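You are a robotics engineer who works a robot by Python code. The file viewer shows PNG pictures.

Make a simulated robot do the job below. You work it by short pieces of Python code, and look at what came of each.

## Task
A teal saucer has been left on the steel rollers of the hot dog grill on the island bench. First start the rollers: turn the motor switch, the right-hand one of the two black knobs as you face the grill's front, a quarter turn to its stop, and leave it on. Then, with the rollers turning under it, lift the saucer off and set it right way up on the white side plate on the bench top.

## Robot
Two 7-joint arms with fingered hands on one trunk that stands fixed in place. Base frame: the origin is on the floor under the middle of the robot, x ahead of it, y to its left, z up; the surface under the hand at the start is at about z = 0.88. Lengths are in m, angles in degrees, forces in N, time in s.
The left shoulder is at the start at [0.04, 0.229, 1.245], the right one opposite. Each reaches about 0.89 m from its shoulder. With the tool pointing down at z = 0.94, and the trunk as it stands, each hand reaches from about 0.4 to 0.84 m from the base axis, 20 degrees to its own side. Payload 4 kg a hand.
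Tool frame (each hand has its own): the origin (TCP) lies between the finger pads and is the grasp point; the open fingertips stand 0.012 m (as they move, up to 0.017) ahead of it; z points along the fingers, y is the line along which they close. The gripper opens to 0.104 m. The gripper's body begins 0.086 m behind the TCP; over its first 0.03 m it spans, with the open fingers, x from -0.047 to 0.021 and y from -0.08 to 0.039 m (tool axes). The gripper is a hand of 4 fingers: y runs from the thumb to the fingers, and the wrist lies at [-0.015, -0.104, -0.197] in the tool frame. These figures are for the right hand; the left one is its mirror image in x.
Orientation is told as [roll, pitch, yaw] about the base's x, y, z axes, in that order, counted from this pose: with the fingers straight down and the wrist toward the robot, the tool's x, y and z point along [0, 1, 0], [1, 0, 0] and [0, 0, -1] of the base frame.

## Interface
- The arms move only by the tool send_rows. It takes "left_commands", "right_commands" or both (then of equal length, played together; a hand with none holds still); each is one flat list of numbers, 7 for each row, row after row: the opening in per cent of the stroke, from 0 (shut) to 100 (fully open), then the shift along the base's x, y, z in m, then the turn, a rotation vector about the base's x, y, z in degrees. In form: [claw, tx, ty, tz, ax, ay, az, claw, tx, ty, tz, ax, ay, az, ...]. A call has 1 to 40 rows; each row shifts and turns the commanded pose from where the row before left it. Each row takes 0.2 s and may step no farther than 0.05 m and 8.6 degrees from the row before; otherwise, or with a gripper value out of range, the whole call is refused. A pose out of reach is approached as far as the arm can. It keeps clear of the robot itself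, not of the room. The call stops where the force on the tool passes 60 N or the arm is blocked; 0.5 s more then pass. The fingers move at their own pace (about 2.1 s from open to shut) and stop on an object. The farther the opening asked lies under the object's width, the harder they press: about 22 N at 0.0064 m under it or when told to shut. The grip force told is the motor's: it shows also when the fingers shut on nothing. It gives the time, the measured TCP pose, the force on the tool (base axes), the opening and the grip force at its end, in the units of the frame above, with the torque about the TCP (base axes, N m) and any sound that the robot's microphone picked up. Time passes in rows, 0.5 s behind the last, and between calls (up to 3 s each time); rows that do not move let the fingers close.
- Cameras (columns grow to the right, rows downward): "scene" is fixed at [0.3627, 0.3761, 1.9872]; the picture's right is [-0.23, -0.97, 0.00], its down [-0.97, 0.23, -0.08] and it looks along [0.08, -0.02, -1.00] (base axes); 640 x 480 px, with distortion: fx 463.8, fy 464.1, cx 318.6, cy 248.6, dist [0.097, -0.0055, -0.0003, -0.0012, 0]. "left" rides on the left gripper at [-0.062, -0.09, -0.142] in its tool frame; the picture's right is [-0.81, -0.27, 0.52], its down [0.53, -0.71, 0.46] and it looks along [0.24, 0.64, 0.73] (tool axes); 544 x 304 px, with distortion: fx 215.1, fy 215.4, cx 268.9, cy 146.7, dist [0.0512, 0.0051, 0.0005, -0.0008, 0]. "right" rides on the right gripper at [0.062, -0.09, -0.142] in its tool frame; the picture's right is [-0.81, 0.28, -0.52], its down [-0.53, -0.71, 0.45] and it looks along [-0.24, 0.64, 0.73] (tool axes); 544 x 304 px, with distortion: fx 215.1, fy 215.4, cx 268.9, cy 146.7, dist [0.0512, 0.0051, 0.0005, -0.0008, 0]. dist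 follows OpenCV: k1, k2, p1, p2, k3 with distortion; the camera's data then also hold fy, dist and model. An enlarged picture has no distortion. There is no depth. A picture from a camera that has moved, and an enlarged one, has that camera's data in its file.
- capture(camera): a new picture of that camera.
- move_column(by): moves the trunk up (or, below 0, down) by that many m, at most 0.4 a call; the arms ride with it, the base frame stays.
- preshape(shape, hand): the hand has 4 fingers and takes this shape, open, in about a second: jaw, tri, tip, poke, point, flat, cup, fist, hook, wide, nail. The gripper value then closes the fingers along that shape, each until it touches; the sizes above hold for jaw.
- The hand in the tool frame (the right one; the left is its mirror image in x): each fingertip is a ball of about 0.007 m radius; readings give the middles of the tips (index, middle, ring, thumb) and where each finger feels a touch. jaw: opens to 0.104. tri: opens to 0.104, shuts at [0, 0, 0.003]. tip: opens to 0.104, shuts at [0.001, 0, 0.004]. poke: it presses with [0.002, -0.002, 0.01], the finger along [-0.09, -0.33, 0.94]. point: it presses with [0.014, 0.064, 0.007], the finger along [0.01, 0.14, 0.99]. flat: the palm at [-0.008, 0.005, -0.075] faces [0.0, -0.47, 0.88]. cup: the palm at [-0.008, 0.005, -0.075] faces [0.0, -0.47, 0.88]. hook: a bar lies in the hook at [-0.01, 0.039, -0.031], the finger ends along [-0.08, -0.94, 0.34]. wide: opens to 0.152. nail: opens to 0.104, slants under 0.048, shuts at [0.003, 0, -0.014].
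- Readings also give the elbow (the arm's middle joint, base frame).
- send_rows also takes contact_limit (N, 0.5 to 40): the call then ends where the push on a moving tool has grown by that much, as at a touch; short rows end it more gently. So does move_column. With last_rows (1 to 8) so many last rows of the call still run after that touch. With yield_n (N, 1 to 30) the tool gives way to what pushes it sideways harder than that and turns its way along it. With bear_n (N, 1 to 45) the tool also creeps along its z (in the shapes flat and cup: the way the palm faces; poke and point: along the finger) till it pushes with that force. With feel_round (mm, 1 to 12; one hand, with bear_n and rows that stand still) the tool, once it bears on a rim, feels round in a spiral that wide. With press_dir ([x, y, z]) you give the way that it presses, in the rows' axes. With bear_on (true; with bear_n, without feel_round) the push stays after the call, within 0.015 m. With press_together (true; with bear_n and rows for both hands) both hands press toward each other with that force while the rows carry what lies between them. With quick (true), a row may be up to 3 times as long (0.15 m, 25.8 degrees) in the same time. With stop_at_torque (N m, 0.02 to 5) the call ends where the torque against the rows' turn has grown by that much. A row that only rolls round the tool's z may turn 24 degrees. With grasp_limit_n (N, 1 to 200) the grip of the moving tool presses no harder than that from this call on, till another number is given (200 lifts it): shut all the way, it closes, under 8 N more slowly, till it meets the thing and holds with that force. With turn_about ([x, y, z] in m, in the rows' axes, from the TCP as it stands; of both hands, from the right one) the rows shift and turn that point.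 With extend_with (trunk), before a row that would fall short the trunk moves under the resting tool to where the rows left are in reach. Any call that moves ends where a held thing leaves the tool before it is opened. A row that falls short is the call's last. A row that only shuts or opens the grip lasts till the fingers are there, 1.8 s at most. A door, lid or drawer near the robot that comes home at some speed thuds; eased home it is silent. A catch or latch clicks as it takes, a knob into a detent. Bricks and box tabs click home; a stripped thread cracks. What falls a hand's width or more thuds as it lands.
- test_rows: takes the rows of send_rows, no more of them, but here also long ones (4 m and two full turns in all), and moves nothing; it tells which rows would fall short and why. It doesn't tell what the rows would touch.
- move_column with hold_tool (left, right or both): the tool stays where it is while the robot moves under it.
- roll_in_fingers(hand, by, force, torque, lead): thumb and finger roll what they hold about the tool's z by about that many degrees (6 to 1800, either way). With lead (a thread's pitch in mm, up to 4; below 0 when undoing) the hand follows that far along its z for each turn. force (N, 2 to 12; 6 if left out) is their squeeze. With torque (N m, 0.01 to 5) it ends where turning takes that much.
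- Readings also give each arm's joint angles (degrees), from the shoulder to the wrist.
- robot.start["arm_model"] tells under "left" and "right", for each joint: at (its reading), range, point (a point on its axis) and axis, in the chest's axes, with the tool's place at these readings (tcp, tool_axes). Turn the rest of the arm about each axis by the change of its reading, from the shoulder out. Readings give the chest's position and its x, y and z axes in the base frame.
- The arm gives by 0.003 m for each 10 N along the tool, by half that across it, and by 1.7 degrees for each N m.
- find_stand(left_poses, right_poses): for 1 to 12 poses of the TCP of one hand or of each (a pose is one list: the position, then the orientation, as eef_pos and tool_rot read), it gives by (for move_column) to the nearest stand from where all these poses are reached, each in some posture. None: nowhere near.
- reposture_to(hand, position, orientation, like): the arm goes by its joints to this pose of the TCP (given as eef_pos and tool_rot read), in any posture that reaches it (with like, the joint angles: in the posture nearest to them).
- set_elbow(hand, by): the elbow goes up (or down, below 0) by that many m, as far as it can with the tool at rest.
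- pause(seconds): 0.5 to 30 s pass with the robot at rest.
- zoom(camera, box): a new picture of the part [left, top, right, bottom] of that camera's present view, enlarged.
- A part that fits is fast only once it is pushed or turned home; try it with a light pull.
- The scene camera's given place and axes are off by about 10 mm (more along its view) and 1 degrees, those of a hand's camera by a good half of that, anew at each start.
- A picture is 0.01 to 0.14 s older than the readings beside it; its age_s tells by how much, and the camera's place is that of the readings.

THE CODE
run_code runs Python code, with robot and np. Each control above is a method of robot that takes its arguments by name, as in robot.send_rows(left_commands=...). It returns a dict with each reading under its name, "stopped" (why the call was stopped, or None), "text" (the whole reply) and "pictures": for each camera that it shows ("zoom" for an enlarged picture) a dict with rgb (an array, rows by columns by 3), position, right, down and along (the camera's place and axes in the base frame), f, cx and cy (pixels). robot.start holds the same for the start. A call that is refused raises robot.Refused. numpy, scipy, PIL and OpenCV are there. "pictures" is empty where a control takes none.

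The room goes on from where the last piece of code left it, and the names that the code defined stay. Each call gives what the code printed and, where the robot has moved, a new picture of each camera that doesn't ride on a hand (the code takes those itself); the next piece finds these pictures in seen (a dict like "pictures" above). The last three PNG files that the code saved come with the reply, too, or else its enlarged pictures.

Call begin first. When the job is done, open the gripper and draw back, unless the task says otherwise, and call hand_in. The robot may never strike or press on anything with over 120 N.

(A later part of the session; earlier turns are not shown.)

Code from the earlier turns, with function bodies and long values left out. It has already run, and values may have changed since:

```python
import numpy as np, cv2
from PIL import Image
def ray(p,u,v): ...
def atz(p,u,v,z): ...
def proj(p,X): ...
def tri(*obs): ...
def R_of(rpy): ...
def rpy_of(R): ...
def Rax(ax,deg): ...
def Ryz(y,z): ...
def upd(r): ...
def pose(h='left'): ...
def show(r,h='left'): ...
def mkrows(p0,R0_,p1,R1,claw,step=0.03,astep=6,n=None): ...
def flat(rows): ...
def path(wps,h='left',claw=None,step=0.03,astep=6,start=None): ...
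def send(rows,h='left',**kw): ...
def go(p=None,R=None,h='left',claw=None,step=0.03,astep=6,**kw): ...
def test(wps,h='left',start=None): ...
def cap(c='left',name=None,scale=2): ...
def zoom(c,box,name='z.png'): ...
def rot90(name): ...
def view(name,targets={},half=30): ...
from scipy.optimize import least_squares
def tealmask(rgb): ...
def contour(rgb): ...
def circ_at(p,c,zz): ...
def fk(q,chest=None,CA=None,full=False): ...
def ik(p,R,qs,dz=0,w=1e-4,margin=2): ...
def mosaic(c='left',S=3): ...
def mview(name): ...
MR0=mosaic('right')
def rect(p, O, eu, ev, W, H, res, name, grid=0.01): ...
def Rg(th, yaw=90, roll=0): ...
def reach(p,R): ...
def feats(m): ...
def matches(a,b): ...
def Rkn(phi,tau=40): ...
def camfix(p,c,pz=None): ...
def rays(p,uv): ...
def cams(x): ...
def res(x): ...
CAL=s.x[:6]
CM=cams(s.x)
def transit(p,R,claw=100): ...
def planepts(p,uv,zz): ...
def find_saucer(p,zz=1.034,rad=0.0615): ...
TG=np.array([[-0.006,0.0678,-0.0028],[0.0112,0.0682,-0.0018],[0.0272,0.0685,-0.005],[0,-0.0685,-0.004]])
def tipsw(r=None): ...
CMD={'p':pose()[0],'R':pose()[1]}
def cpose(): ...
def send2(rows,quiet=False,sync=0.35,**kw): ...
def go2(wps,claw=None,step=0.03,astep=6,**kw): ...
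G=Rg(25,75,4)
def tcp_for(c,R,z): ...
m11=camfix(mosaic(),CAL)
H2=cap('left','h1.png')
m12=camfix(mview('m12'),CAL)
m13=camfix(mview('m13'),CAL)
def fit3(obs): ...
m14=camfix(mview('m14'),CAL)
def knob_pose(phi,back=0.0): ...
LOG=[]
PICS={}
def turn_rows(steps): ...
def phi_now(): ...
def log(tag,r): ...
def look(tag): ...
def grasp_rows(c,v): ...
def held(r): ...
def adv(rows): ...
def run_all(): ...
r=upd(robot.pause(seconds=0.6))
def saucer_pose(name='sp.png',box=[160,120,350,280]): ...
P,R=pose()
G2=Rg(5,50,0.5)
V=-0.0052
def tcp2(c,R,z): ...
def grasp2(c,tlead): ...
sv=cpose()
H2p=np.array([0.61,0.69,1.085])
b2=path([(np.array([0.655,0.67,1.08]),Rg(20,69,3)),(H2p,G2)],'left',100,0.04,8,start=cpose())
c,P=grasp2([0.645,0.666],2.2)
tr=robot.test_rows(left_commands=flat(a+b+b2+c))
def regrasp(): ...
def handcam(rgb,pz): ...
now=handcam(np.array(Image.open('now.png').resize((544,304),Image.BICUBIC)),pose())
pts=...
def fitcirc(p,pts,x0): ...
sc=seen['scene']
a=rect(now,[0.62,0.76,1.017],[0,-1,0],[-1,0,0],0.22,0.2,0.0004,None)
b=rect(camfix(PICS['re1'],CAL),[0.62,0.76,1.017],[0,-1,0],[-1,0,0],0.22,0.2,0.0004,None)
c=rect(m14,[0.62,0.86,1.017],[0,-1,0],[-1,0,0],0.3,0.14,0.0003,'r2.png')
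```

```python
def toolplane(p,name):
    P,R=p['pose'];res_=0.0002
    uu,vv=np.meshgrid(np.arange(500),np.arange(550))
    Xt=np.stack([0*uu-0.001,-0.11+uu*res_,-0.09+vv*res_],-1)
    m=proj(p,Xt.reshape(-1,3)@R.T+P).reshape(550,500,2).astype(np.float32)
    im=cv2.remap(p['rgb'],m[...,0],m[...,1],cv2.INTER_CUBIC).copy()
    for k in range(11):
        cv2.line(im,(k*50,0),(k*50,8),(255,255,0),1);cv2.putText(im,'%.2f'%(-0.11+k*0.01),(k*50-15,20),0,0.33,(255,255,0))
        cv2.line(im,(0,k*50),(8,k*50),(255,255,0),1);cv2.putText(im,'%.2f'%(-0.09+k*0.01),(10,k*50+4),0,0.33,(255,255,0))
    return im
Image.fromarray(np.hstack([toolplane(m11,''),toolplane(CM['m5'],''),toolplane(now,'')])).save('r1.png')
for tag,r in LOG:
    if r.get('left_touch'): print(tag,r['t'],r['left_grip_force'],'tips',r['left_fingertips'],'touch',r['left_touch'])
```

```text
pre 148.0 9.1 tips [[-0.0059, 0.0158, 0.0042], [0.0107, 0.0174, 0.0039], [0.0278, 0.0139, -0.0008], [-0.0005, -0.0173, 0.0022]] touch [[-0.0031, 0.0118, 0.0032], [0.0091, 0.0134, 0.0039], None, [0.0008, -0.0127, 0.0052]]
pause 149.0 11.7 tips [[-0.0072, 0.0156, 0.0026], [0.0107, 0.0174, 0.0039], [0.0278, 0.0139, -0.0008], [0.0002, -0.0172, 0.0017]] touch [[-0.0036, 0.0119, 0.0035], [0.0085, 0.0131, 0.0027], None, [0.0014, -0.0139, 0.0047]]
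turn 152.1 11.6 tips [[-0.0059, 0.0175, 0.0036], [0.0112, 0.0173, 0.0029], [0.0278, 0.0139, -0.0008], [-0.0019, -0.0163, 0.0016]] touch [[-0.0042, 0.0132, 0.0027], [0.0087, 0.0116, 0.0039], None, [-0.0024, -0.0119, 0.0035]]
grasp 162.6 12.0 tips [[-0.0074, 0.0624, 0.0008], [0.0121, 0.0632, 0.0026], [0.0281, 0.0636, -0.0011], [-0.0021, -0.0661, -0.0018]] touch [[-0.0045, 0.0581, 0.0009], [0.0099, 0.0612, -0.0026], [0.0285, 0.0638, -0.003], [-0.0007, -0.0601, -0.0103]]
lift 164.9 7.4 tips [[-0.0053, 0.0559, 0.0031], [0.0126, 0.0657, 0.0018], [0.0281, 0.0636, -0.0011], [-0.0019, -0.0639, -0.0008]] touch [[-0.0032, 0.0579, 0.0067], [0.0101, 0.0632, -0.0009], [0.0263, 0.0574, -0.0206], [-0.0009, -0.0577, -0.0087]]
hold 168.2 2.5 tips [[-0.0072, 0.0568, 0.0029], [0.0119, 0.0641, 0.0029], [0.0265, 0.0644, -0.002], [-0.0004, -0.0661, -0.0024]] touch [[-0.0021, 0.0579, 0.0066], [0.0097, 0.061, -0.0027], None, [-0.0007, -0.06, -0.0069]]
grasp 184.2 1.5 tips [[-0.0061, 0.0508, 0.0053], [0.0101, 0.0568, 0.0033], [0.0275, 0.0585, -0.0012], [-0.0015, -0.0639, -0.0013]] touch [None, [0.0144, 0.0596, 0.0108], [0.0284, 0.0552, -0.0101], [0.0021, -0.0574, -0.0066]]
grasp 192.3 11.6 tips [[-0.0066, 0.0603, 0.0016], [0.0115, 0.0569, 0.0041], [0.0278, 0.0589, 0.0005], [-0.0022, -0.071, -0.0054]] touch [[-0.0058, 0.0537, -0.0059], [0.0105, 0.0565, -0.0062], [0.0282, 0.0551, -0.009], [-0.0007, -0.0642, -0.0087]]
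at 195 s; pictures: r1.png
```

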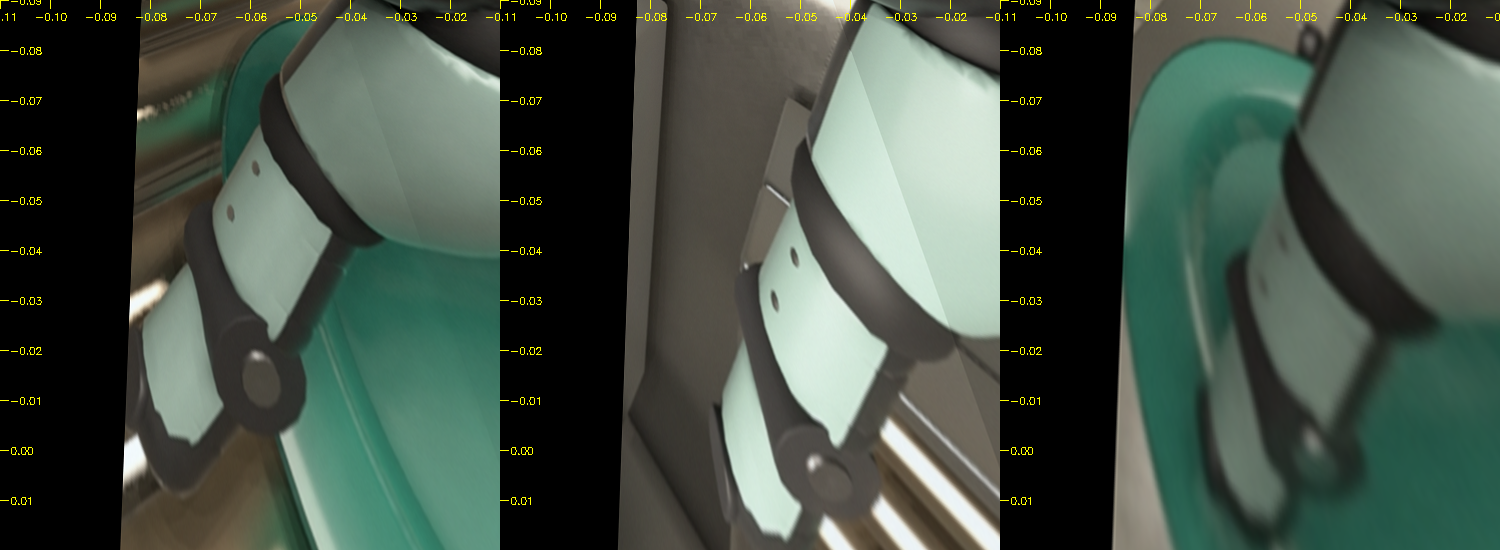

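```python
def tealmask(rgb):
    f=rgb.astype(float)
    m=((f[...,1]-f[...,0])>0.2*f[...,1])&(f[...,1]>45)&(f[...,2]>f[...,0])
    return cv2.morphologyEx(m.astype(np.uint8),cv2.MORPH_OPEN,np.ones((3,3),np.uint8))
print('check finder',find_saucer(now),find_saucer(camfix(PICS['re1'],CAL)),find_saucer(camfix(PICS['re0'],CAL)),find_saucer(camfix(PICS['hover0'],CAL)))
G3=Rg(5,15,2);CMD['p'],CMD['R']=pose()
Hh=np.array([0.515,0.725,1.09])
p,R=cpose()
rows=path([(p+[0,0,0.035],None)],'left',70,0.018,start=(p,R))+path([(Hh,G3)],'left',100,0.03,7,start=(p+[0,0,0.035],R))
sv=cpose();adv(rows)
more=path([([0.53,0.675,1.07],None),([0.53,0.675,1.014],None),([0.572,0.686,1.014],None)],'left',100,0.04,start=cpose());CMD['p'],CMD['R']=sv
tr=robot.test_rows(left_commands=flat(rows+more));print(tr['text'])
if 'every row' in tr['text']:
    r=send2(rows,quiet=True);log('hover',r)
    c,q=look('lip');Image.fromarray(PICS['lip']['rgb']).resize((1088,608),Image.BICUBIC).save('hov.png')
    if q>0.25 and np.linalg.norm(c-[0.522,0.674])<0.012:
        yt=G3[:,1].copy();yt[2]=0;yt/=np.linalg.norm(yt)
        P=tcp2(c,G3,1.014)+0.005*yt
        r=go2([([P[0],P[1],1.07],G3),([P[0],P[1],1.045],None)],claw=100,step=0.03,quiet=True);log('above',r)
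        r=go2([(P,None)],step=0.005,contact_limit=4,quiet=True);log('down',r)
        if not r['stopped']:
            r=go2([(P+0.040*yt,None)],step=0.004,contact_limit=5,quiet=True);log('push',r)
            PICS['pushed']=cap('left','pushed.png')
            r=go2([(P+0.014*yt,None),(P+0.014*yt+[0,0,0.05],None),(Hh+[0.02,0.01,0],None)],step=0.012,quiet=True);log('off',r)
            look('after');Image.fromarray(PICS['after']['rgb']).resize((1088,608),Image.BICUBIC).save('now.png')
```

```text
check finder (array([0.5218, 0.6757]), np.float64(0.3561643835616438), np.float64(0.061489598588457386)) (array([0.5405, 0.6801]), np.float64(0.7953216374269005), np.float64(0.06118968594214526)) (array([0.5578, 0.6644]), np.float64(0.2740112994350282), np.float64(0.0615405215543161)) (array([0.6116, 0.6668]), np.float64(0.6456953642384106), np.float64(0.06171759318377861))
every row is in reach
left fingertips at the last pose, as now bent (base frame): [[0.631, 0.695, 1.015], [0.628, 0.711, 1.014], [0.625, 0.728, 1.015], [0.514, 0.67, 1.012]]
hover t 200.3 [0.5156, 0.7259, 1.0914] [-5.3, -1.9, 14.8] F [-0.1, 0.6, -0.3] T [0.0, 0.0, 0.04] open 0.1518 grip 0.0 touch None | None []
lip saucer [0.5248 0.6722] 0.768361581920904 0.061254550964315216 
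above t 203.4 [0.532, 0.6666, 1.0448] [-5.1, -1.9, 14.7] F [1.2, -0.2, 0.0] T [0.03, 0.03, 0.01] open 0.1519 grip 0.1 touch None | None []
down t 205.6 [0.5303, 0.6683, 1.0146] [-5.1, -1.9, 14.7] F [-0.5, 0.0, 0.5] T [-0.03, 0.03, 0.02] open 0.1519 grip 0.0 touch [None, None, None, [0.0013, -0.0687, -0.0169]] | None []
push t 208.6 [0.5695, 0.6793, 1.0157] [-5.1, -1.8, 14.7] F [-0.5, -0.3, 0.4] T [-0.01, 0.05, 0.03] open 0.1518 grip 0.1 touch [None, None, None, [-0.0006, -0.0665, -0.0174]] | None []
off t 213.0 [0.5353, 0.7365, 1.0911] [-5.1, -1.9, 14.7] F [-0.2, 0.4, -0.3] T [-0.01, 0.01, 0.02] open 0.1519 grip 0.0 touch None | None []
after saucer [0.5476 0.6863] 0.8181818181818182 0.061100409475718535
at 214 s; pictures: scene, hov.png, pushed.png, now.png
```

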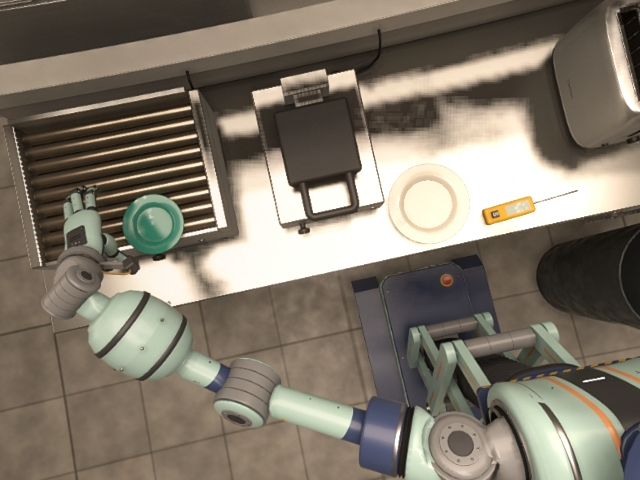

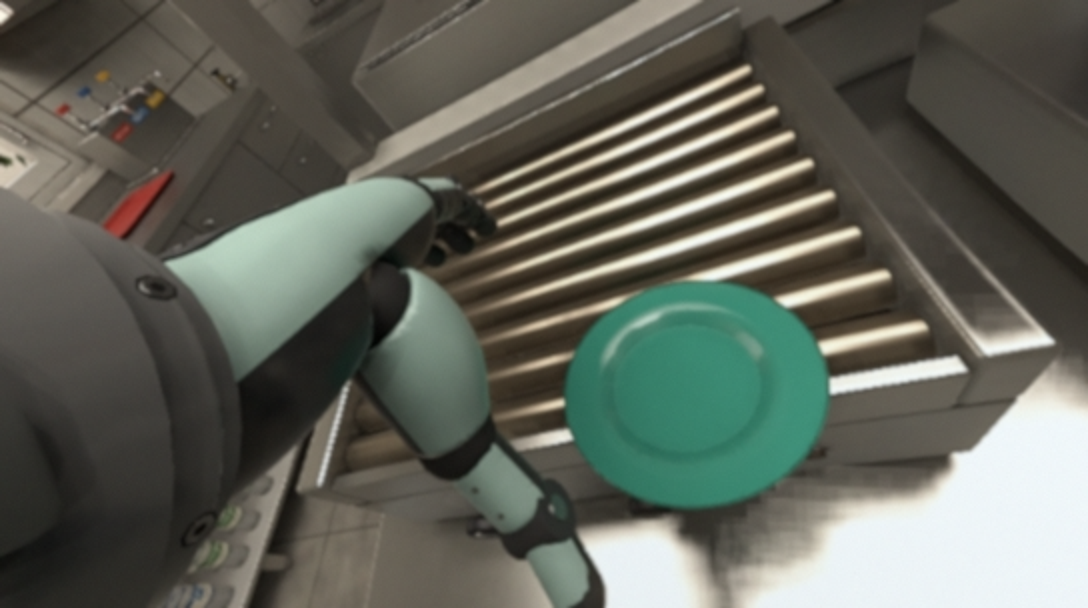

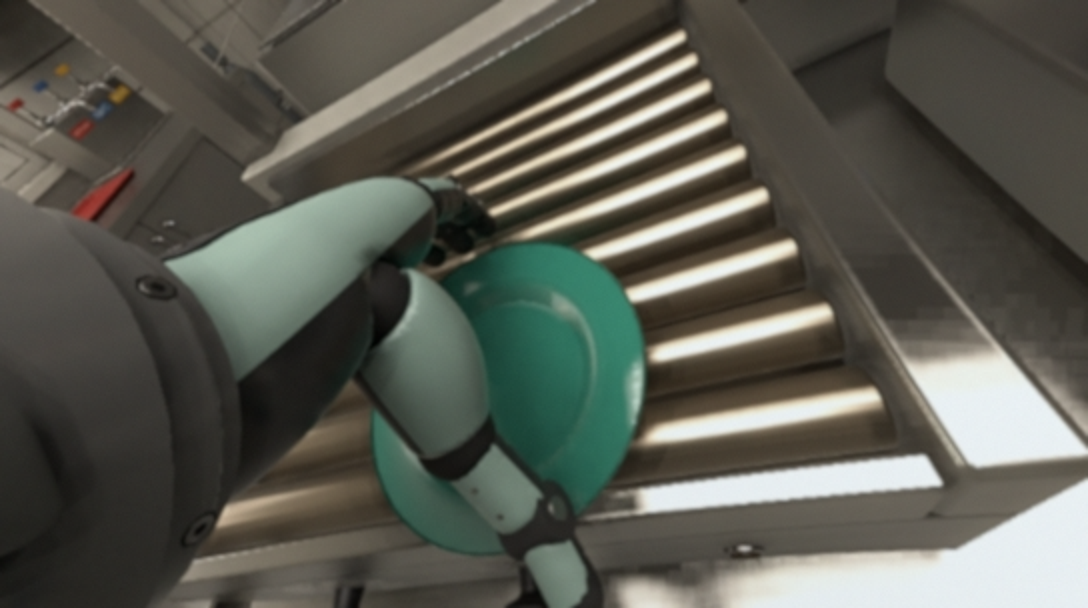

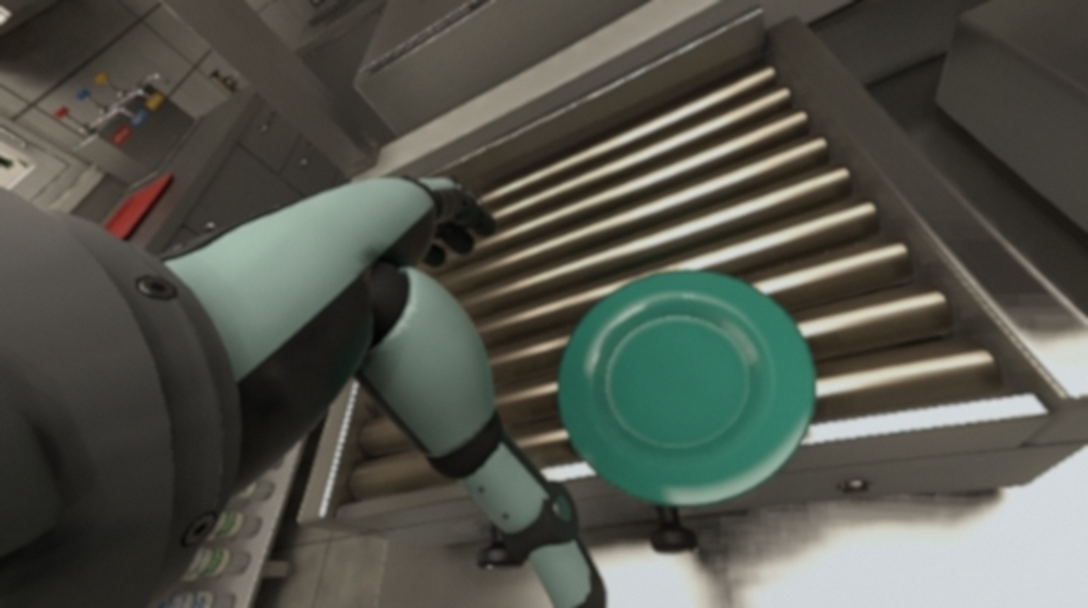

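```python
for tag,r in LOG[-5:]:
    print(tag,r['t'],r['left_grip_force'],'tips',r['left_fingertips'],'touch',r.get('left_touch'))
def rimfit(p,x0,name=None):
    c=contour(p['rgb']);P=planepts(p,c,x0[2]);c=c[np.abs(np.linalg.norm(P[:,:2]-x0[:2],axis=1)-0.0615)<0.005]
    c=c[::max(1,len(c)//200)];o_=p['position'];D=planepts(p,c,o_[2]-1)-o_
    def f(x):
        n=np.array([x[3],x[4],1.]);n/=np.linalg.norm(n);t=((x[:3]-o_)@n)/(D@n);return np.linalg.norm(o_+D*t[:,None]-x[:3],axis=1)-0.0615
    s_=least_squares(f,[*x0,0,0],loss='cauchy',f_scale=0.0005,x_scale=[.01,.01,.01,.1,.1]);return s_.x,np.median(np.abs(s_.fun))
print('lip',rimfit(camfix(PICS['lip'],CAL),np.array([0.525,0.672,1.033])))
print('after',rimfit(camfix(PICS['after'],CAL),np.array([0.5476,0.686,1.033])))
pp=PICS['pushed'];pp['pose']=(np.array(LOG[-2][1]['left_eef_pos']),R_of(LOG[-2][1]['left_tool_rot']));pp=camfix(pp,CAL);c=find_saucer(pp);print('pushed',c,pp['pose'][1].T@(np.r_[c[0],1.032]-pp['pose'][0]))
look('after2')
zp=zoom('left',[260,120,430,270],'z1.png');zp['pose']=pose();zp=camfix(zp,CAL);c=find_saucer(zp);print(c,rimfit(zp,np.r_[c[0],1.033]))
```

```text
hover 200.3 0.0 tips [[-0.0061, 0.0824, -0.0145], [0.0113, 0.0837, -0.0126], [0.0279, 0.0843, -0.0173], [0.0004, -0.0833, -0.0148]] touch None
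above 203.4 0.1 tips [[-0.0061, 0.0824, -0.0145], [0.0113, 0.0837, -0.0126], [0.0279, 0.0843, -0.0173], [0.0004, -0.0833, -0.0148]] touch None
down 205.6 0.0 tips [[-0.0061, 0.0824, -0.0145], [0.0113, 0.0837, -0.0126], [0.0279, 0.0843, -0.0173], [-0.0001, -0.0832, -0.0157]] touch [None, None, None, [0.0013, -0.0687, -0.0169]]
push 208.6 0.1 tips [[-0.0061, 0.0824, -0.0145], [0.0113, 0.0837, -0.0126], [0.0279, 0.0843, -0.0173], [-0.0013, -0.0838, -0.0149]] touch [None, None, None, [-0.0006, -0.0665, -0.0174]]
off 213.0 0.0 tips [[-0.0061, 0.0824, -0.0145], [0.0113, 0.0837, -0.0126], [0.0279, 0.0843, -0.0173], [0.0001, -0.0846, -0.0148]] touch None
lip (array([0.5238, 0.6719, 1.0355, 0.1084, 0.0008]), np.float64(0.00025645094068762336))
after (array([0.5483, 0.6864, 1.0335, 0.0182, 0.0071]), np.float64(0.00046657319294556715))
pushed (array([0.5603, 0.6858]), np.float64(0.3827893175074184), np.float64(0.06156663468989065)) [ 0.0072 -0.0067 -0.0172]
after2 saucer [0.5406 0.6866] 0.7723577235772358 0.06123694133672562 
(array([0.5404, 0.6866]), np.float64(0.7739463601532567), np.float64(0.061170296523737566)) (array([ 0.5408,  0.6867,  1.0325, -0.0134, -0.003 ]), np.float64(0.00023420228949130178))
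at 216 s; pictures: z1.png
```

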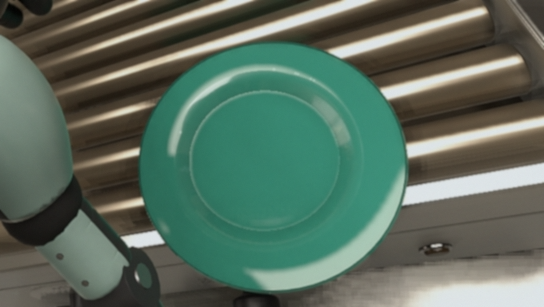

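```python
G4=Rg(4,15,4)
c=np.array([0.5407,0.6866]);P=np.r_[c,1.031]-G4@np.array([0.005,0.003,-0.009]);print(P)
yt=G4[:,1].copy();yt[2]=0;yt/=np.linalg.norm(yt)
Pa=P-0.003*yt
tr=test([([Pa[0],Pa[1],1.07],G4),(Pa,None),(P+[0,0,0.1],None)])
r=go2([([Pa[0],Pa[1],1.075],G4),([Pa[0],Pa[1],1.05],None)],claw=100,step=0.02,quiet=True);log('above',r)
r=go2([(Pa,None)],step=0.004,contact_limit=4,quiet=True);log('down',r)
if not r['stopped']:
    r=go2([(P,None)],quiet=True);log('centre',r)
    rows=[[cl,0,0,0,0,0,0] for cl in (96,92,88,84,80,76,72,68,66,66,66)]
    r=send2(rows,quiet=True,grasp_limit_n=13,sync=0);log('close',r);print(r['left_fingertips'])
    r=upd(robot.pause(seconds=1.0));log('held',r);print(r['left_fingertips'])
zp=zoom('left',[160,100,360,304],'z1.png');zp['pose']=pose();zp=camfix(zp,CAL);c=find_saucer(zp);x,e=rimfit(zp,np.r_[c[0],1.033]);print(c,x,e,pose()[1].T@(x[:3]-pose()[0]))
```

```text
[0.5398 0.6806 1.0222]
6 every row is in reach
left fingertips at the last pose, as now bent (base frame): [[0.621, 0.696, 1.142], [0.616, 0.713, 1.14], [0.613, 0.729, 1.143], [0.458, 0.658, 1.13]]
above t 220.2 [0.5379, 0.6807, 1.0501] [-4.0, -4.1, 15.2] F [0.2, 0.0, -0.5] T [0.0, 0.01, 0.02] open 0.1519 grip 0.1 touch None | None []
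down t 222.3 [0.5386, 0.6806, 1.0225] [-4.0, -4.0, 15.2] F [0.0, -0.5, 0.9] T [0.0, 0.01, -0.04] open 0.1519 grip 0.1 touch None | None []
centre t 223.0 [0.5404, 0.6827, 1.023] [-4.0, -4.0, 15.2] F [-0.3, -0.1, -0.3] T [0.01, -0.02, 0.01] open 0.1519 grip 0.1 touch None | None []
close t 227.9 [0.5404, 0.6807, 1.0239] [-4.0, -4.1, 15.2] F [-1.1, 0.0, 0.4] T [-0.01, 0.0, 0.0] open 0.1206 grip 13.0 touch [[-0.0053, 0.0608, -0.0053], [0.0111, 0.064, -0.0059], [0.0268, 0.0619, -0.0077], [0.0, -0.0586, -0.0153]] | None []
[[-0.0058, 0.0658, -0.0031], [0.0115, 0.0654, -0.0014], [0.0283, 0.0656, -0.0043], [-0.0002, -0.0637, -0.0015]]
held t 229.2 [0.5404, 0.6807, 1.0239] [-4.0, -4.1, 15.2] F [0.0, 0.1, 1.0] T [-0.02, -0.04, 0.0] open 0.1206 grip 13.1 touch [[-0.0053, 0.0606, -0.0053], [0.0109, 0.063, -0.0068], [0.0276, 0.0623, -0.0086], [0.0001, -0.0574, -0.0153]] | None []
[[-0.0058, 0.0658, -0.0031], [0.0115, 0.0654, -0.0014], [0.0283, 0.0656, -0.0043], [-0.0002, -0.0637, -0.0015]]
(array([0.5408, 0.692 ]), np.float64(0.5581395348837209), np.float64(0.061470698153486936)) [ 0.5491  0.6946  1.0205 -0.0816  0.0461] 0.00019927449952285986 [0.0114 0.0118 0.0034]
at 230 s; pictures: scene, z1.png
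```

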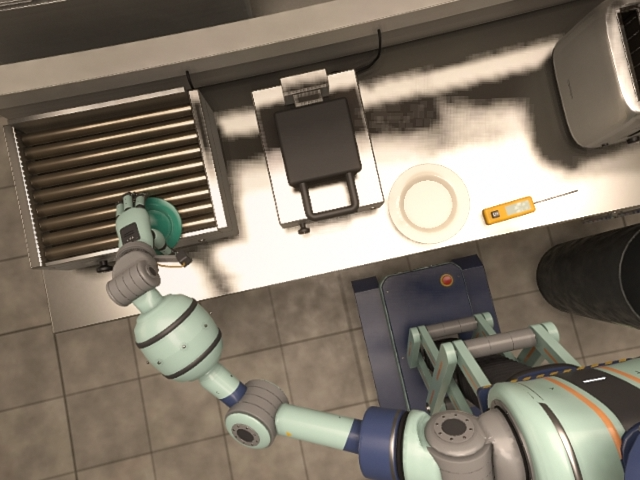

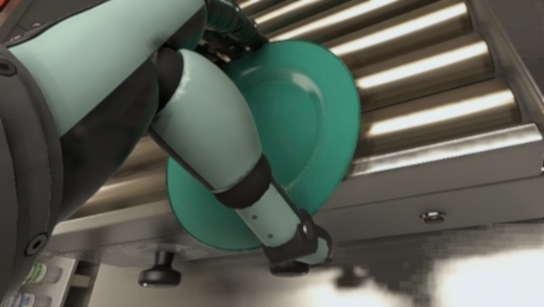

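```python
r=send2([[66,0.0004,0,0.002,0,0,0]]*4,quiet=True,sync=0);log('lift',r);print(r['left_fingertips'])
for k in range(3):
    r=upd(robot.pause(seconds=1.5));log('held',r);print(r['left_fingertips'])
zoom('left',[160,100,360,304],'z1.png');
```

```text
lift t 233.2 [0.5432, 0.6801, 1.0295] [-4.0, -4.0, 15.2] F [0.9, -0.2, -2.0] T [0.0, 0.0, 0.02] open 0.1214 grip 12.4 touch [[-0.004, 0.0604, -0.0053], [0.0108, 0.0624, -0.0063], [0.0274, 0.0603, -0.0067], [-0.0005, -0.0582, -0.0145]] | None []
[[-0.0049, 0.0663, -0.0021], [0.0118, 0.0667, -0.0007], [0.028, 0.0656, -0.003], [-0.0006, -0.063, -0.0019]]
held t 235.0 [0.5432, 0.6801, 1.0295] [-4.0, -4.0, 15.2] F [0.0, 0.5, -1.1] T [-0.01, 0.0, 0.0] open 0.12 grip 12.6 touch [[-0.0043, 0.0599, -0.0039], [0.0115, 0.0623, -0.0065], [0.0279, 0.06, -0.0057], [0.0002, -0.0585, -0.0142]] | None []
[[-0.0059, 0.0645, -0.0021], [0.011, 0.0652, -0.0008], [0.029, 0.0645, -0.0023], [0.0003, -0.0662, -0.002]]
held t 236.8 [0.5432, 0.6801, 1.0295] [-4.0, -4.0, 15.2] F [0.3, 0.5, -1.3] T [-0.03, 0.01, 0.02] open 0.12 grip 13.4 touch [[-0.0045, 0.0599, -0.0057], [0.0112, 0.062, -0.0059], [0.0276, 0.0598, -0.0061], [-0.0006, -0.0586, -0.0133]] | None []
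[[-0.0059, 0.0645, -0.0021], [0.011, 0.0652, -0.0008], [0.029, 0.0645, -0.0023], [0.0003, -0.0662, -0.002]]
held t 238.6 [0.5432, 0.6801, 1.0295] [-4.0, -4.0, 15.2] F [-0.4, 0.8, -1.2] T [0.0, 0.02, -0.01] open 0.1193 grip 12.9 touch [[-0.0031, 0.0603, -0.0057], [0.0105, 0.0622, -0.0066], [0.0268, 0.06, -0.0064], [0.0001, -0.0592, -0.0142]] | None []
[[-0.0059, 0.0645, -0.0021], [0.0113, 0.0655, -0.0006], [0.029, 0.0645, -0.0023], [0.0003, -0.0662, -0.002]]
at 239 s; pictures: scene, z1.png
```

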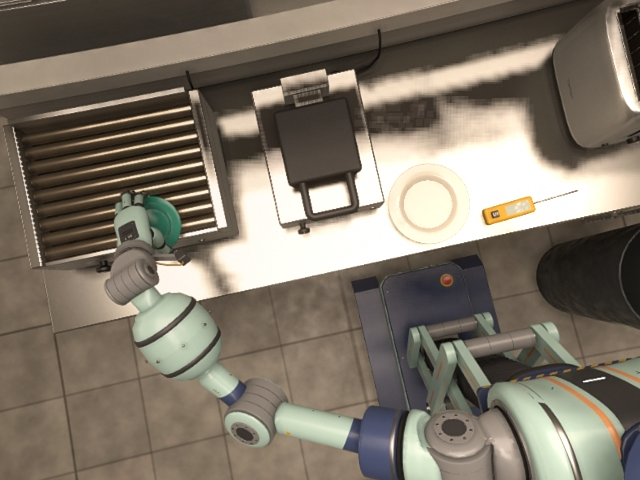

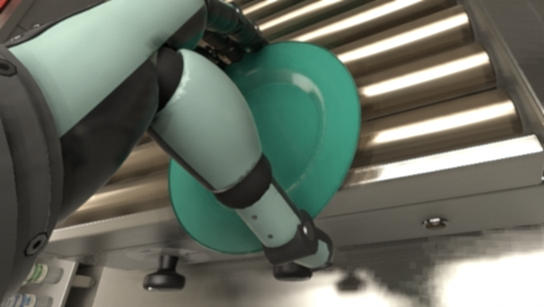

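```python
p,R=cpose();GP=Rg(4,12,1)
SCt=np.array([0.0055,0.001,-0.0097]);PLC=np.array([0.4792,0.0895])
def over(z): return np.r_[PLC,z]-GP@SCt
wps=[([0.545,0.68,1.075],None),([0.54,0.45,1.075],Rg(4,15,3)),([0.525,0.13,1.07],GP),([0.50,0.095,1.03],None),(over(0.96),None)]
rows=path(wps[:1],'left',66,0.008,start=(p,R))+path(wps[1:],'left',66,0.02,3,start=(np.array(wps[0][0]),R))
print(len(rows))
tr=robot.test_rows(left_commands=flat(path(wps+[(over(0.90),None)],'left',66,0.03,start=(p,R))));print(tr['text'])
print('press top', tri((m12,765,262),(m13,678,80)), 'handle',tri((m13,165,340),(MR0,0,0)) if False else '')
```

```text
43
every row is in reach
left fingertips at the last pose, as now bent (base frame): [[0.544, 0.089, 0.894], [0.541, 0.106, 0.891], [0.537, 0.123, 0.891], [0.415, 0.068, 0.891]]
press top (array([0.711 , 0.2362, 1.0309]), [0.0019069595614960172, 0.0019069595614959211]) handle
at 242 s; pictures: scene
```

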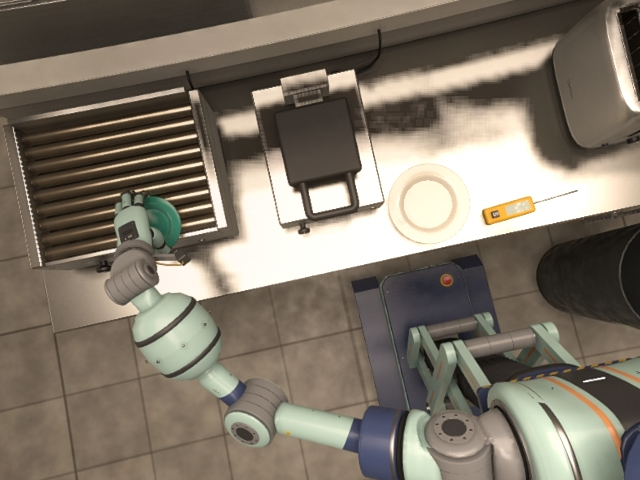

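```python
r=go2(wps[:1],claw=66,step=0.008,quiet=True);log('up',r)
if held(r) and not r['stopped'] and r['left_grip_force']>9:
    r=go2(wps[1:],claw=66,step=0.02,astep=3,quiet=True);log('carried',r);show(r);print(r['left_fingertips'])
m=camfix(mview('m16'),CAL)
```

```text
up t 245.2 [0.5462, 0.6776, 1.0742] [-3.9, -4.0, 15.2] F [0.1, -0.8, -1.4] T [-0.02, -0.02, 0.0] open 0.1193 grip 12.9 touch [[-0.0045, 0.0602, -0.0048], [0.0111, 0.0623, -0.0059], [0.0268, 0.0601, -0.0072], [0.0001, -0.0591, -0.014]] | None []
carried t 253.9 [0.477, 0.0833, 0.9502] [-4.2, -1.2, 12.0] F [0.3, 1.0, -0.8] T [-0.04, -0.02, 0.01] open 0.1184 grip 13.8 touch [[-0.0041, 0.06, -0.0051], [0.0106, 0.0613, -0.0054], [0.0281, 0.0601, -0.0065], [-0.0002, -0.0598, -0.0143]] | None []
t 253.9 stopped: None
 pos [0.477, 0.0833, 0.9502] rot [-4.2, -1.2, 12.0] F [0.3, 1.0, -0.8] T [-0.04, -0.02, 0.01] open 0.1184 grip 13.8
 q [51.1, 32.2, -67.0, 126.4, 22.4, -103.8, 84.8] elbow [0.2886, 0.3932, 1.0632] chest [0.0178, -0.0007, 1.2463]
  left_touch [[-0.0041, 0.06, -0.0051], [0.0106, 0.0613, -0.0054], [0.0281, 0.0601, -0.0065], [-0.0002, -0.0598, -0.0143]]
[[-0.0063, 0.0654, -0.0003], [0.0113, 0.0655, -0.0006], [0.029, 0.0645, -0.0023], [0.0003, -0.0662, -0.002]]
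mosaic 20.00845980644226
at 258 s; pictures: scene, m16.png
```

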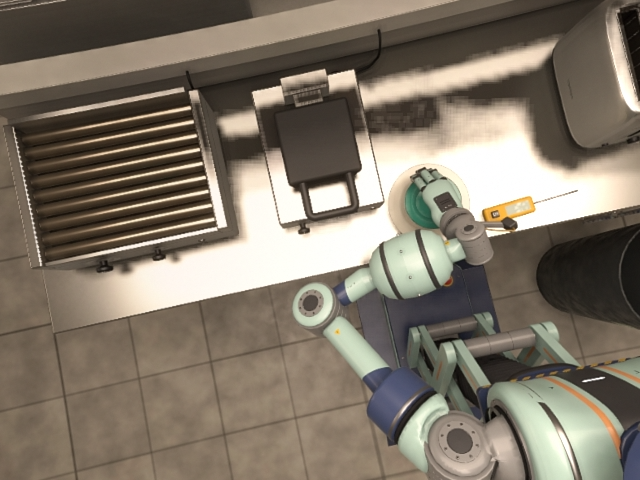

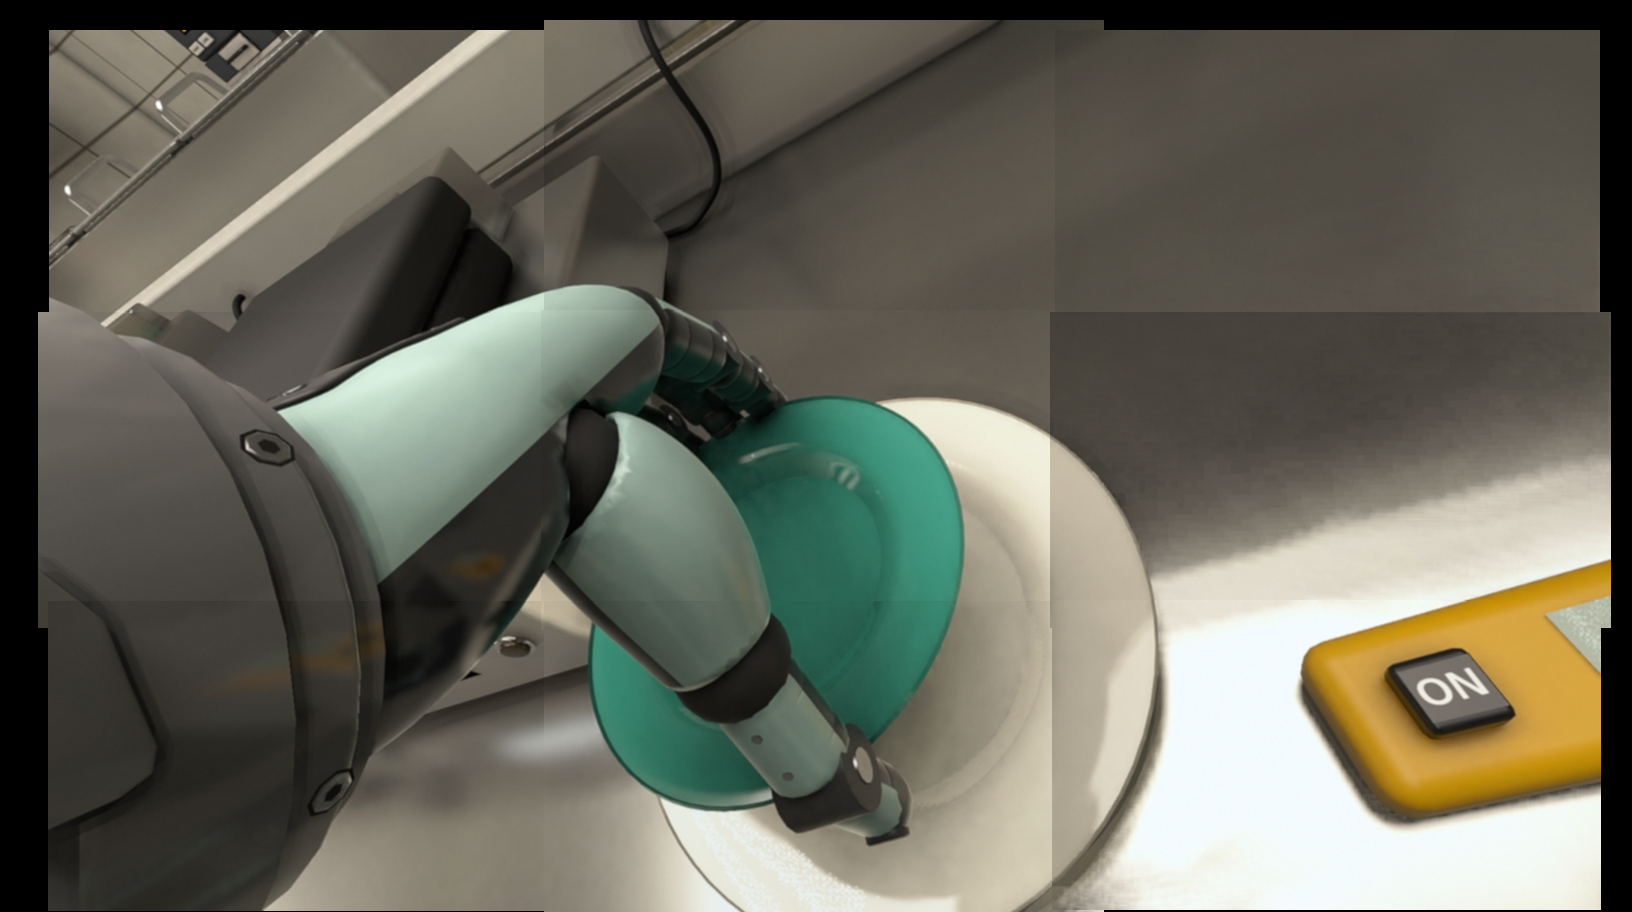

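```python
pr=[(880,401),(930,398),(990,411),(1050,439),(1105,484),(1140,555),(1158,640),(1150,715),(1120,785),(1075,845),(1020,890),(722,890),(680,845),(660,800)]
for zz in (0.895,0.90,0.905): print(zz,circ_at(m,np.array(pr,float),zz))
x,e=fit3([(m,pr),(m12,[(810,700),(850,620),(910,580),(975,569),(1050,585),(1130,637),(1185,715),(1207,800),(1195,880)]),(m13,[(738,540),(790,486),(860,449),(945,436),(1050,455),(1130,502),(1195,578),(1224,680),(1205,775),(1150,848),(1080,887),(990,902)])]);print(x,e)
cc=circ_at(m,np.array(pr,float),x[2])[0]
sp=np.array([(790,401),(840,396),(900,417),(945,470),(963,535),(955,610),(925,680),(880,735),(750,807),(690,808),(630,780),(595,720),(590,660)],float)
xs,e=fitcirc(m,sp,[0.48,0.09,0.96,0,0]);print('saucer',xs,e,pose()[1].T@(xs[:3]-pose()[0]))
if np.linalg.norm(cc[:2]-PLC)<0.006:
    PLC=(cc[:2]+PLC)/2
    r=go2([(over(0.932),None)],claw=66,step=0.007,quiet=True);log('near',r)
    r=send2([[66,0,0,-0.001,0,0,0]]*32,quiet=True,contact_limit=2.5);log('touch',r);print(tipsw())
    zoom('left',[180,100,400,304],'z1.png')
```

```text
0.895 (array([0.483 , 0.0927, 0.0963]), np.float64(0.0009465015490606321))
0.9 (array([0.4806, 0.0906, 0.0939]), np.float64(0.000923252725526273))
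0.905 (array([0.4782, 0.0886, 0.0916]), np.float64(0.0009000100879381282))
[0.4798 0.0898 0.9039 0.0932] 0.0012765110201192259
saucer [0.4752 0.0961 0.9582 0.0338 0.0178] 0.0004165115815555663 [ 0.0123  0.001  -0.0089]
near t 261.4 [0.4786, 0.0839, 0.9218] [-4.2, -1.2, 12.0] F [-0.4, -0.9, -0.8] T [-0.05, 0.03, -0.02] open 0.1183 grip 12.7 touch [[-0.0045, 0.0599, -0.0041], [0.0112, 0.0622, -0.0055], [0.0273, 0.0601, -0.0062], [-0.0002, -0.059, -0.014]] | None []
touch t 266.0 [0.4793, 0.0836, 0.9061] [-4.1, -1.2, 11.9] F [0.6, 0.6, 0.7] T [-0.06, 0.07, -0.01] open 0.1186 grip 13.6 touch [[-0.005, 0.0607, -0.0038], [0.0114, 0.0618, -0.0052], [0.0265, 0.0605, -0.0066], [-0.0003, -0.0604, -0.012]] | stopped in row 19 (left hand): the force on the tool changed by as much as was asked; the commanded pose now lies on the row's line, as far along as the tool got []
[[0.5446 0.091  0.9082]
 [0.541  0.1082 0.9073]
 [0.5373 0.1229 0.9075]
 [0.4158 0.0703 0.9067]]
at 267 s; pictures: scene, z1.png
```

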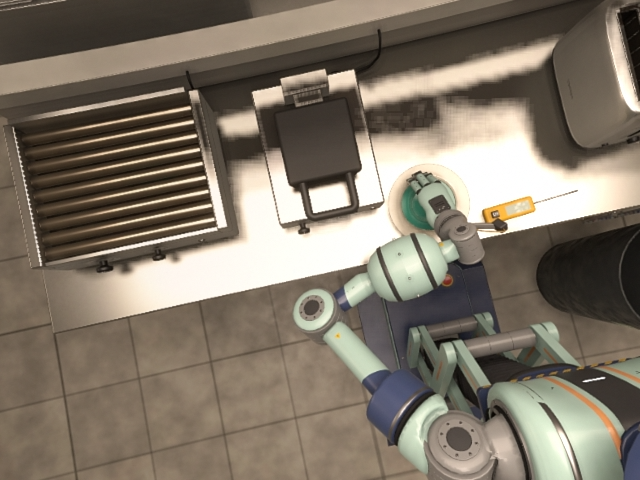

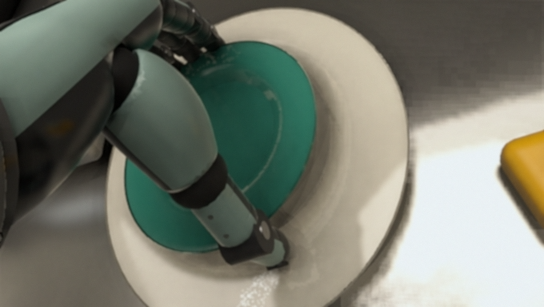

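```python
p,R=cpose()
r=go2([(p+[0,0,0.003],None),(p+[0.001,-0.006,0.003],Rg(4,12,0.3))],claw=66,step=0.003,quiet=True);log('shift',r)
r=send2([[66,0,0,-0.0007,0,0,0]]*12,quiet=True,contact_limit=2.2);log('touch',r);print(tipsw())
if r['left_eef_pos'][2]<0.909:
    rows=[[cl,0,0,0,0,0,0] for cl in (74,77,80,83,86,89,92,95)]
    r=send2(rows,quiet=True,sync=0);log('open',r);print(r['left_fingertips'])
    r=upd(robot.pause(seconds=1.0));log('rest',r)
    zoom('left',[180,100,400,304],'z1.png')
```

```text
shift t 270.2 [0.4796, 0.0776, 0.9083] [-3.7, -0.1, 12.0] F [0.2, -0.7, -1.0] T [0.02, -0.01, -0.02] open 0.1195 grip 13.0 touch [[-0.0051, 0.06, -0.0054], [0.0111, 0.0623, -0.0049], [0.0269, 0.0607, -0.0059], [-0.0009, -0.0593, -0.0144]] | None []
touch t 272.9 [0.4798, 0.0781, 0.9052] [-3.7, -0.2, 12.0] F [0.0, -0.1, -0.8] T [0.01, -0.02, 0.01] open 0.1192 grip 13.0 touch [[-0.0037, 0.0598, -0.0049], [0.0111, 0.0613, -0.0053], [0.0274, 0.0607, -0.0058], [0.0, -0.0586, -0.0141]] | stopped in row 10 (left hand): the force on the tool changed by as much as was asked; the commanded pose now lies on the row's line, as far along as the tool got []
[[0.545  0.0868 0.9073]
 [0.5415 0.1028 0.9053]
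 [0.5379 0.1187 0.9059]
 [0.4153 0.0649 0.9062]]
open t 275.9 [0.4798, 0.0781, 0.9054] [-3.7, -0.1, 12.0] F [0.1, -0.4, 0.1] T [0.01, 0.0, 0.01] open 0.1446 grip 0.1 touch None | None []
[[-0.0062, 0.0776, -0.0107], [0.0113, 0.0795, -0.0102], [0.0277, 0.0796, -0.0131], [0.0002, -0.081, -0.0121]]
rest t 277.2 [0.4798, 0.0781, 0.9054] [-3.7, -0.1, 12.0] F [-0.6, 0.1, -0.1] T [-0.04, -0.02, -0.01] open 0.1447 grip 0.2 touch None | None []
at 278 s; pictures: scene, z1.png
```

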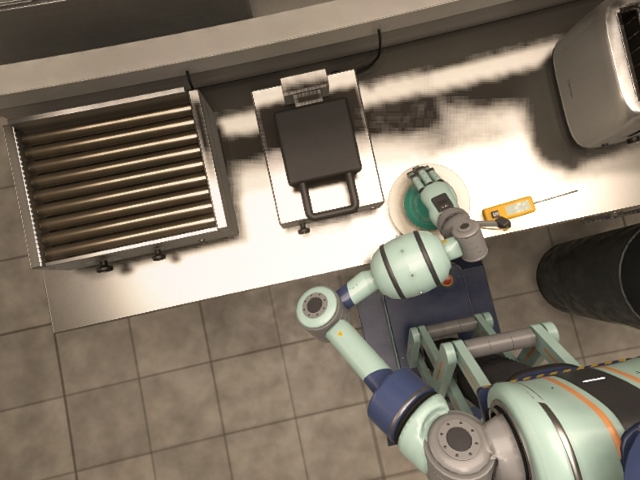

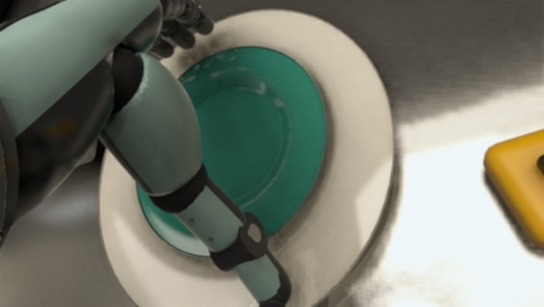

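```python
p,R=cpose()
r=go2([(p+[0,0,0.04],None)],claw=95,step=0.008,quiet=True);log('up',r)
r=go2([([0.49,0.12,1.02],None)],step=0.02,quiet=True);log('up2',r)
m=camfix(mview('m17'),CAL);c=find_saucer(m,0.908);print(c,rimfit(m,np.r_[c[0],0.908]))
w2=[([0.525,0.14,1.085],None),([0.54,0.45,1.10],Rg(10,25,2)),([0.48,0.64,1.12],Rg(25,65,0)),([0.41,0.69,1.08],Rkn(-25,40)),([0.41,0.69,1.0],Rkn(-30,30))]
tr=test(w2)
```

```text
up t 281.6 [0.4797, 0.0763, 0.9445] [-3.7, -0.1, 12.0] F [0.3, 0.2, -0.3] T [-0.03, -0.02, 0.02] open 0.1447 grip 0.0 touch None | None []
up2 t 283.5 [0.4894, 0.1202, 1.0208] [-3.7, -0.2, 12.0] F [0.1, -0.2, 0.6] T [-0.02, 0.01, 0.03] open 0.1447 grip 0.1 touch None | None []
mosaic 15.907801866531372
(array([0.4776, 0.0869]), np.float64(0.3492822966507177), np.float64(0.06062119731089975)) (array([ 0.479 ,  0.0876,  0.9029, -0.0224, -0.0012]), np.float64(0.0001303132854086307))
22 every row is in reach
left fingertips at the last pose, as now bent (base frame): [[0.404, 0.762, 0.969], [0.396, 0.755, 0.955], [0.385, 0.75, 0.943], [0.4, 0.623, 1.044]]
at 290 s; pictures: scene, m17.png
```

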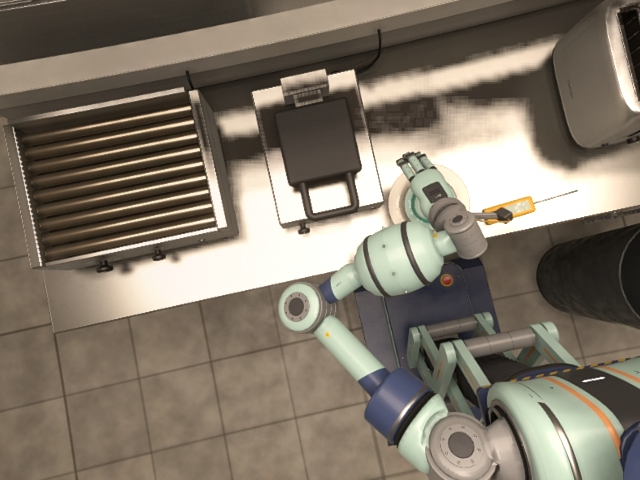

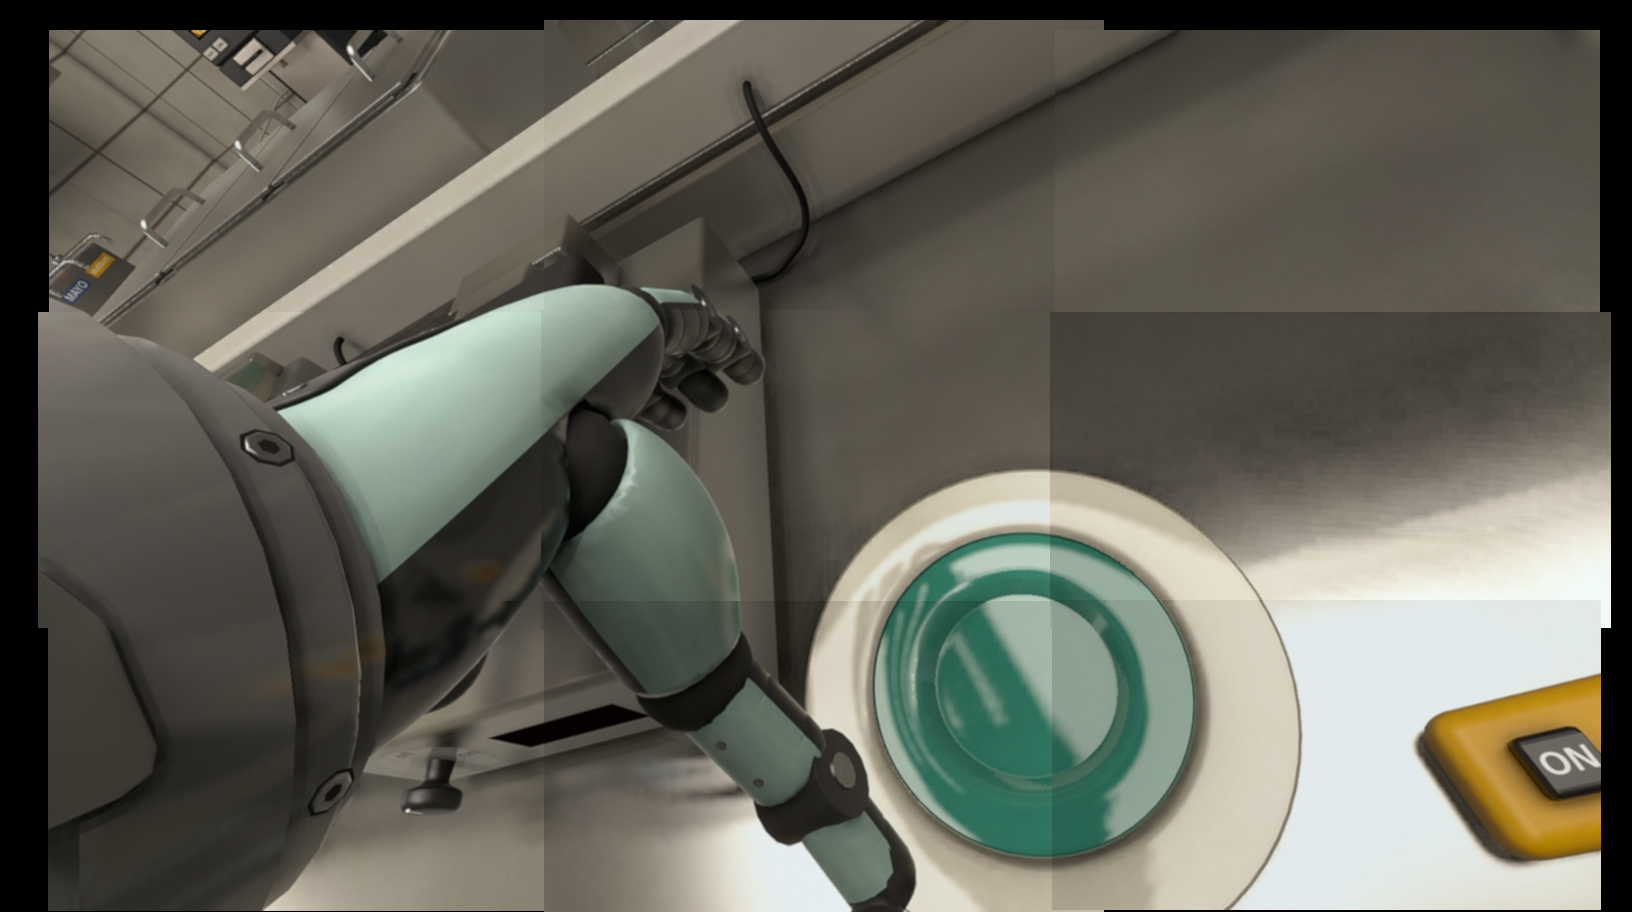

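```python
r=go2(w2[:3],claw=95,step=0.035,quiet=True);log('back',r)
if np.linalg.norm(pose()[0]-w2[2][0])<0.01:
    r=go2(w2[3:],claw=95,step=0.025,quiet=True);log('front',r)
zk=zoom('left',[240,70,400,250],'z1.png');zk['pose']=pose();zk=camfix(zk,CAL)
Image.fromarray(np.hstack([rect(zk,[0.4805,0.88,0.985],[0,-1,0],[0,0,-1],0.2,0.08,0.0002,None)])).save('r1.png')
zoom('scene',[370,140,590,270],'z2.png');
```

```text
back t 296.3 [0.4806, 0.6395, 1.1193] [-25.4, 0.3, 65.2] F [0.8, -0.1, -0.2] T [-0.02, 0.02, 0.02] open 0.1447 grip 0.0 touch None | None []
front t 300.1 [0.4104, 0.6891, 1.0009] [-59.7, 30.1, 90.4] F [0.2, 0.7, -0.3] T [-0.01, 0.02, 0.02] open 0.1447 grip 0.0 touch None | None []
at 302 s; pictures: scene, z1.png, r1.png, z2.png
```

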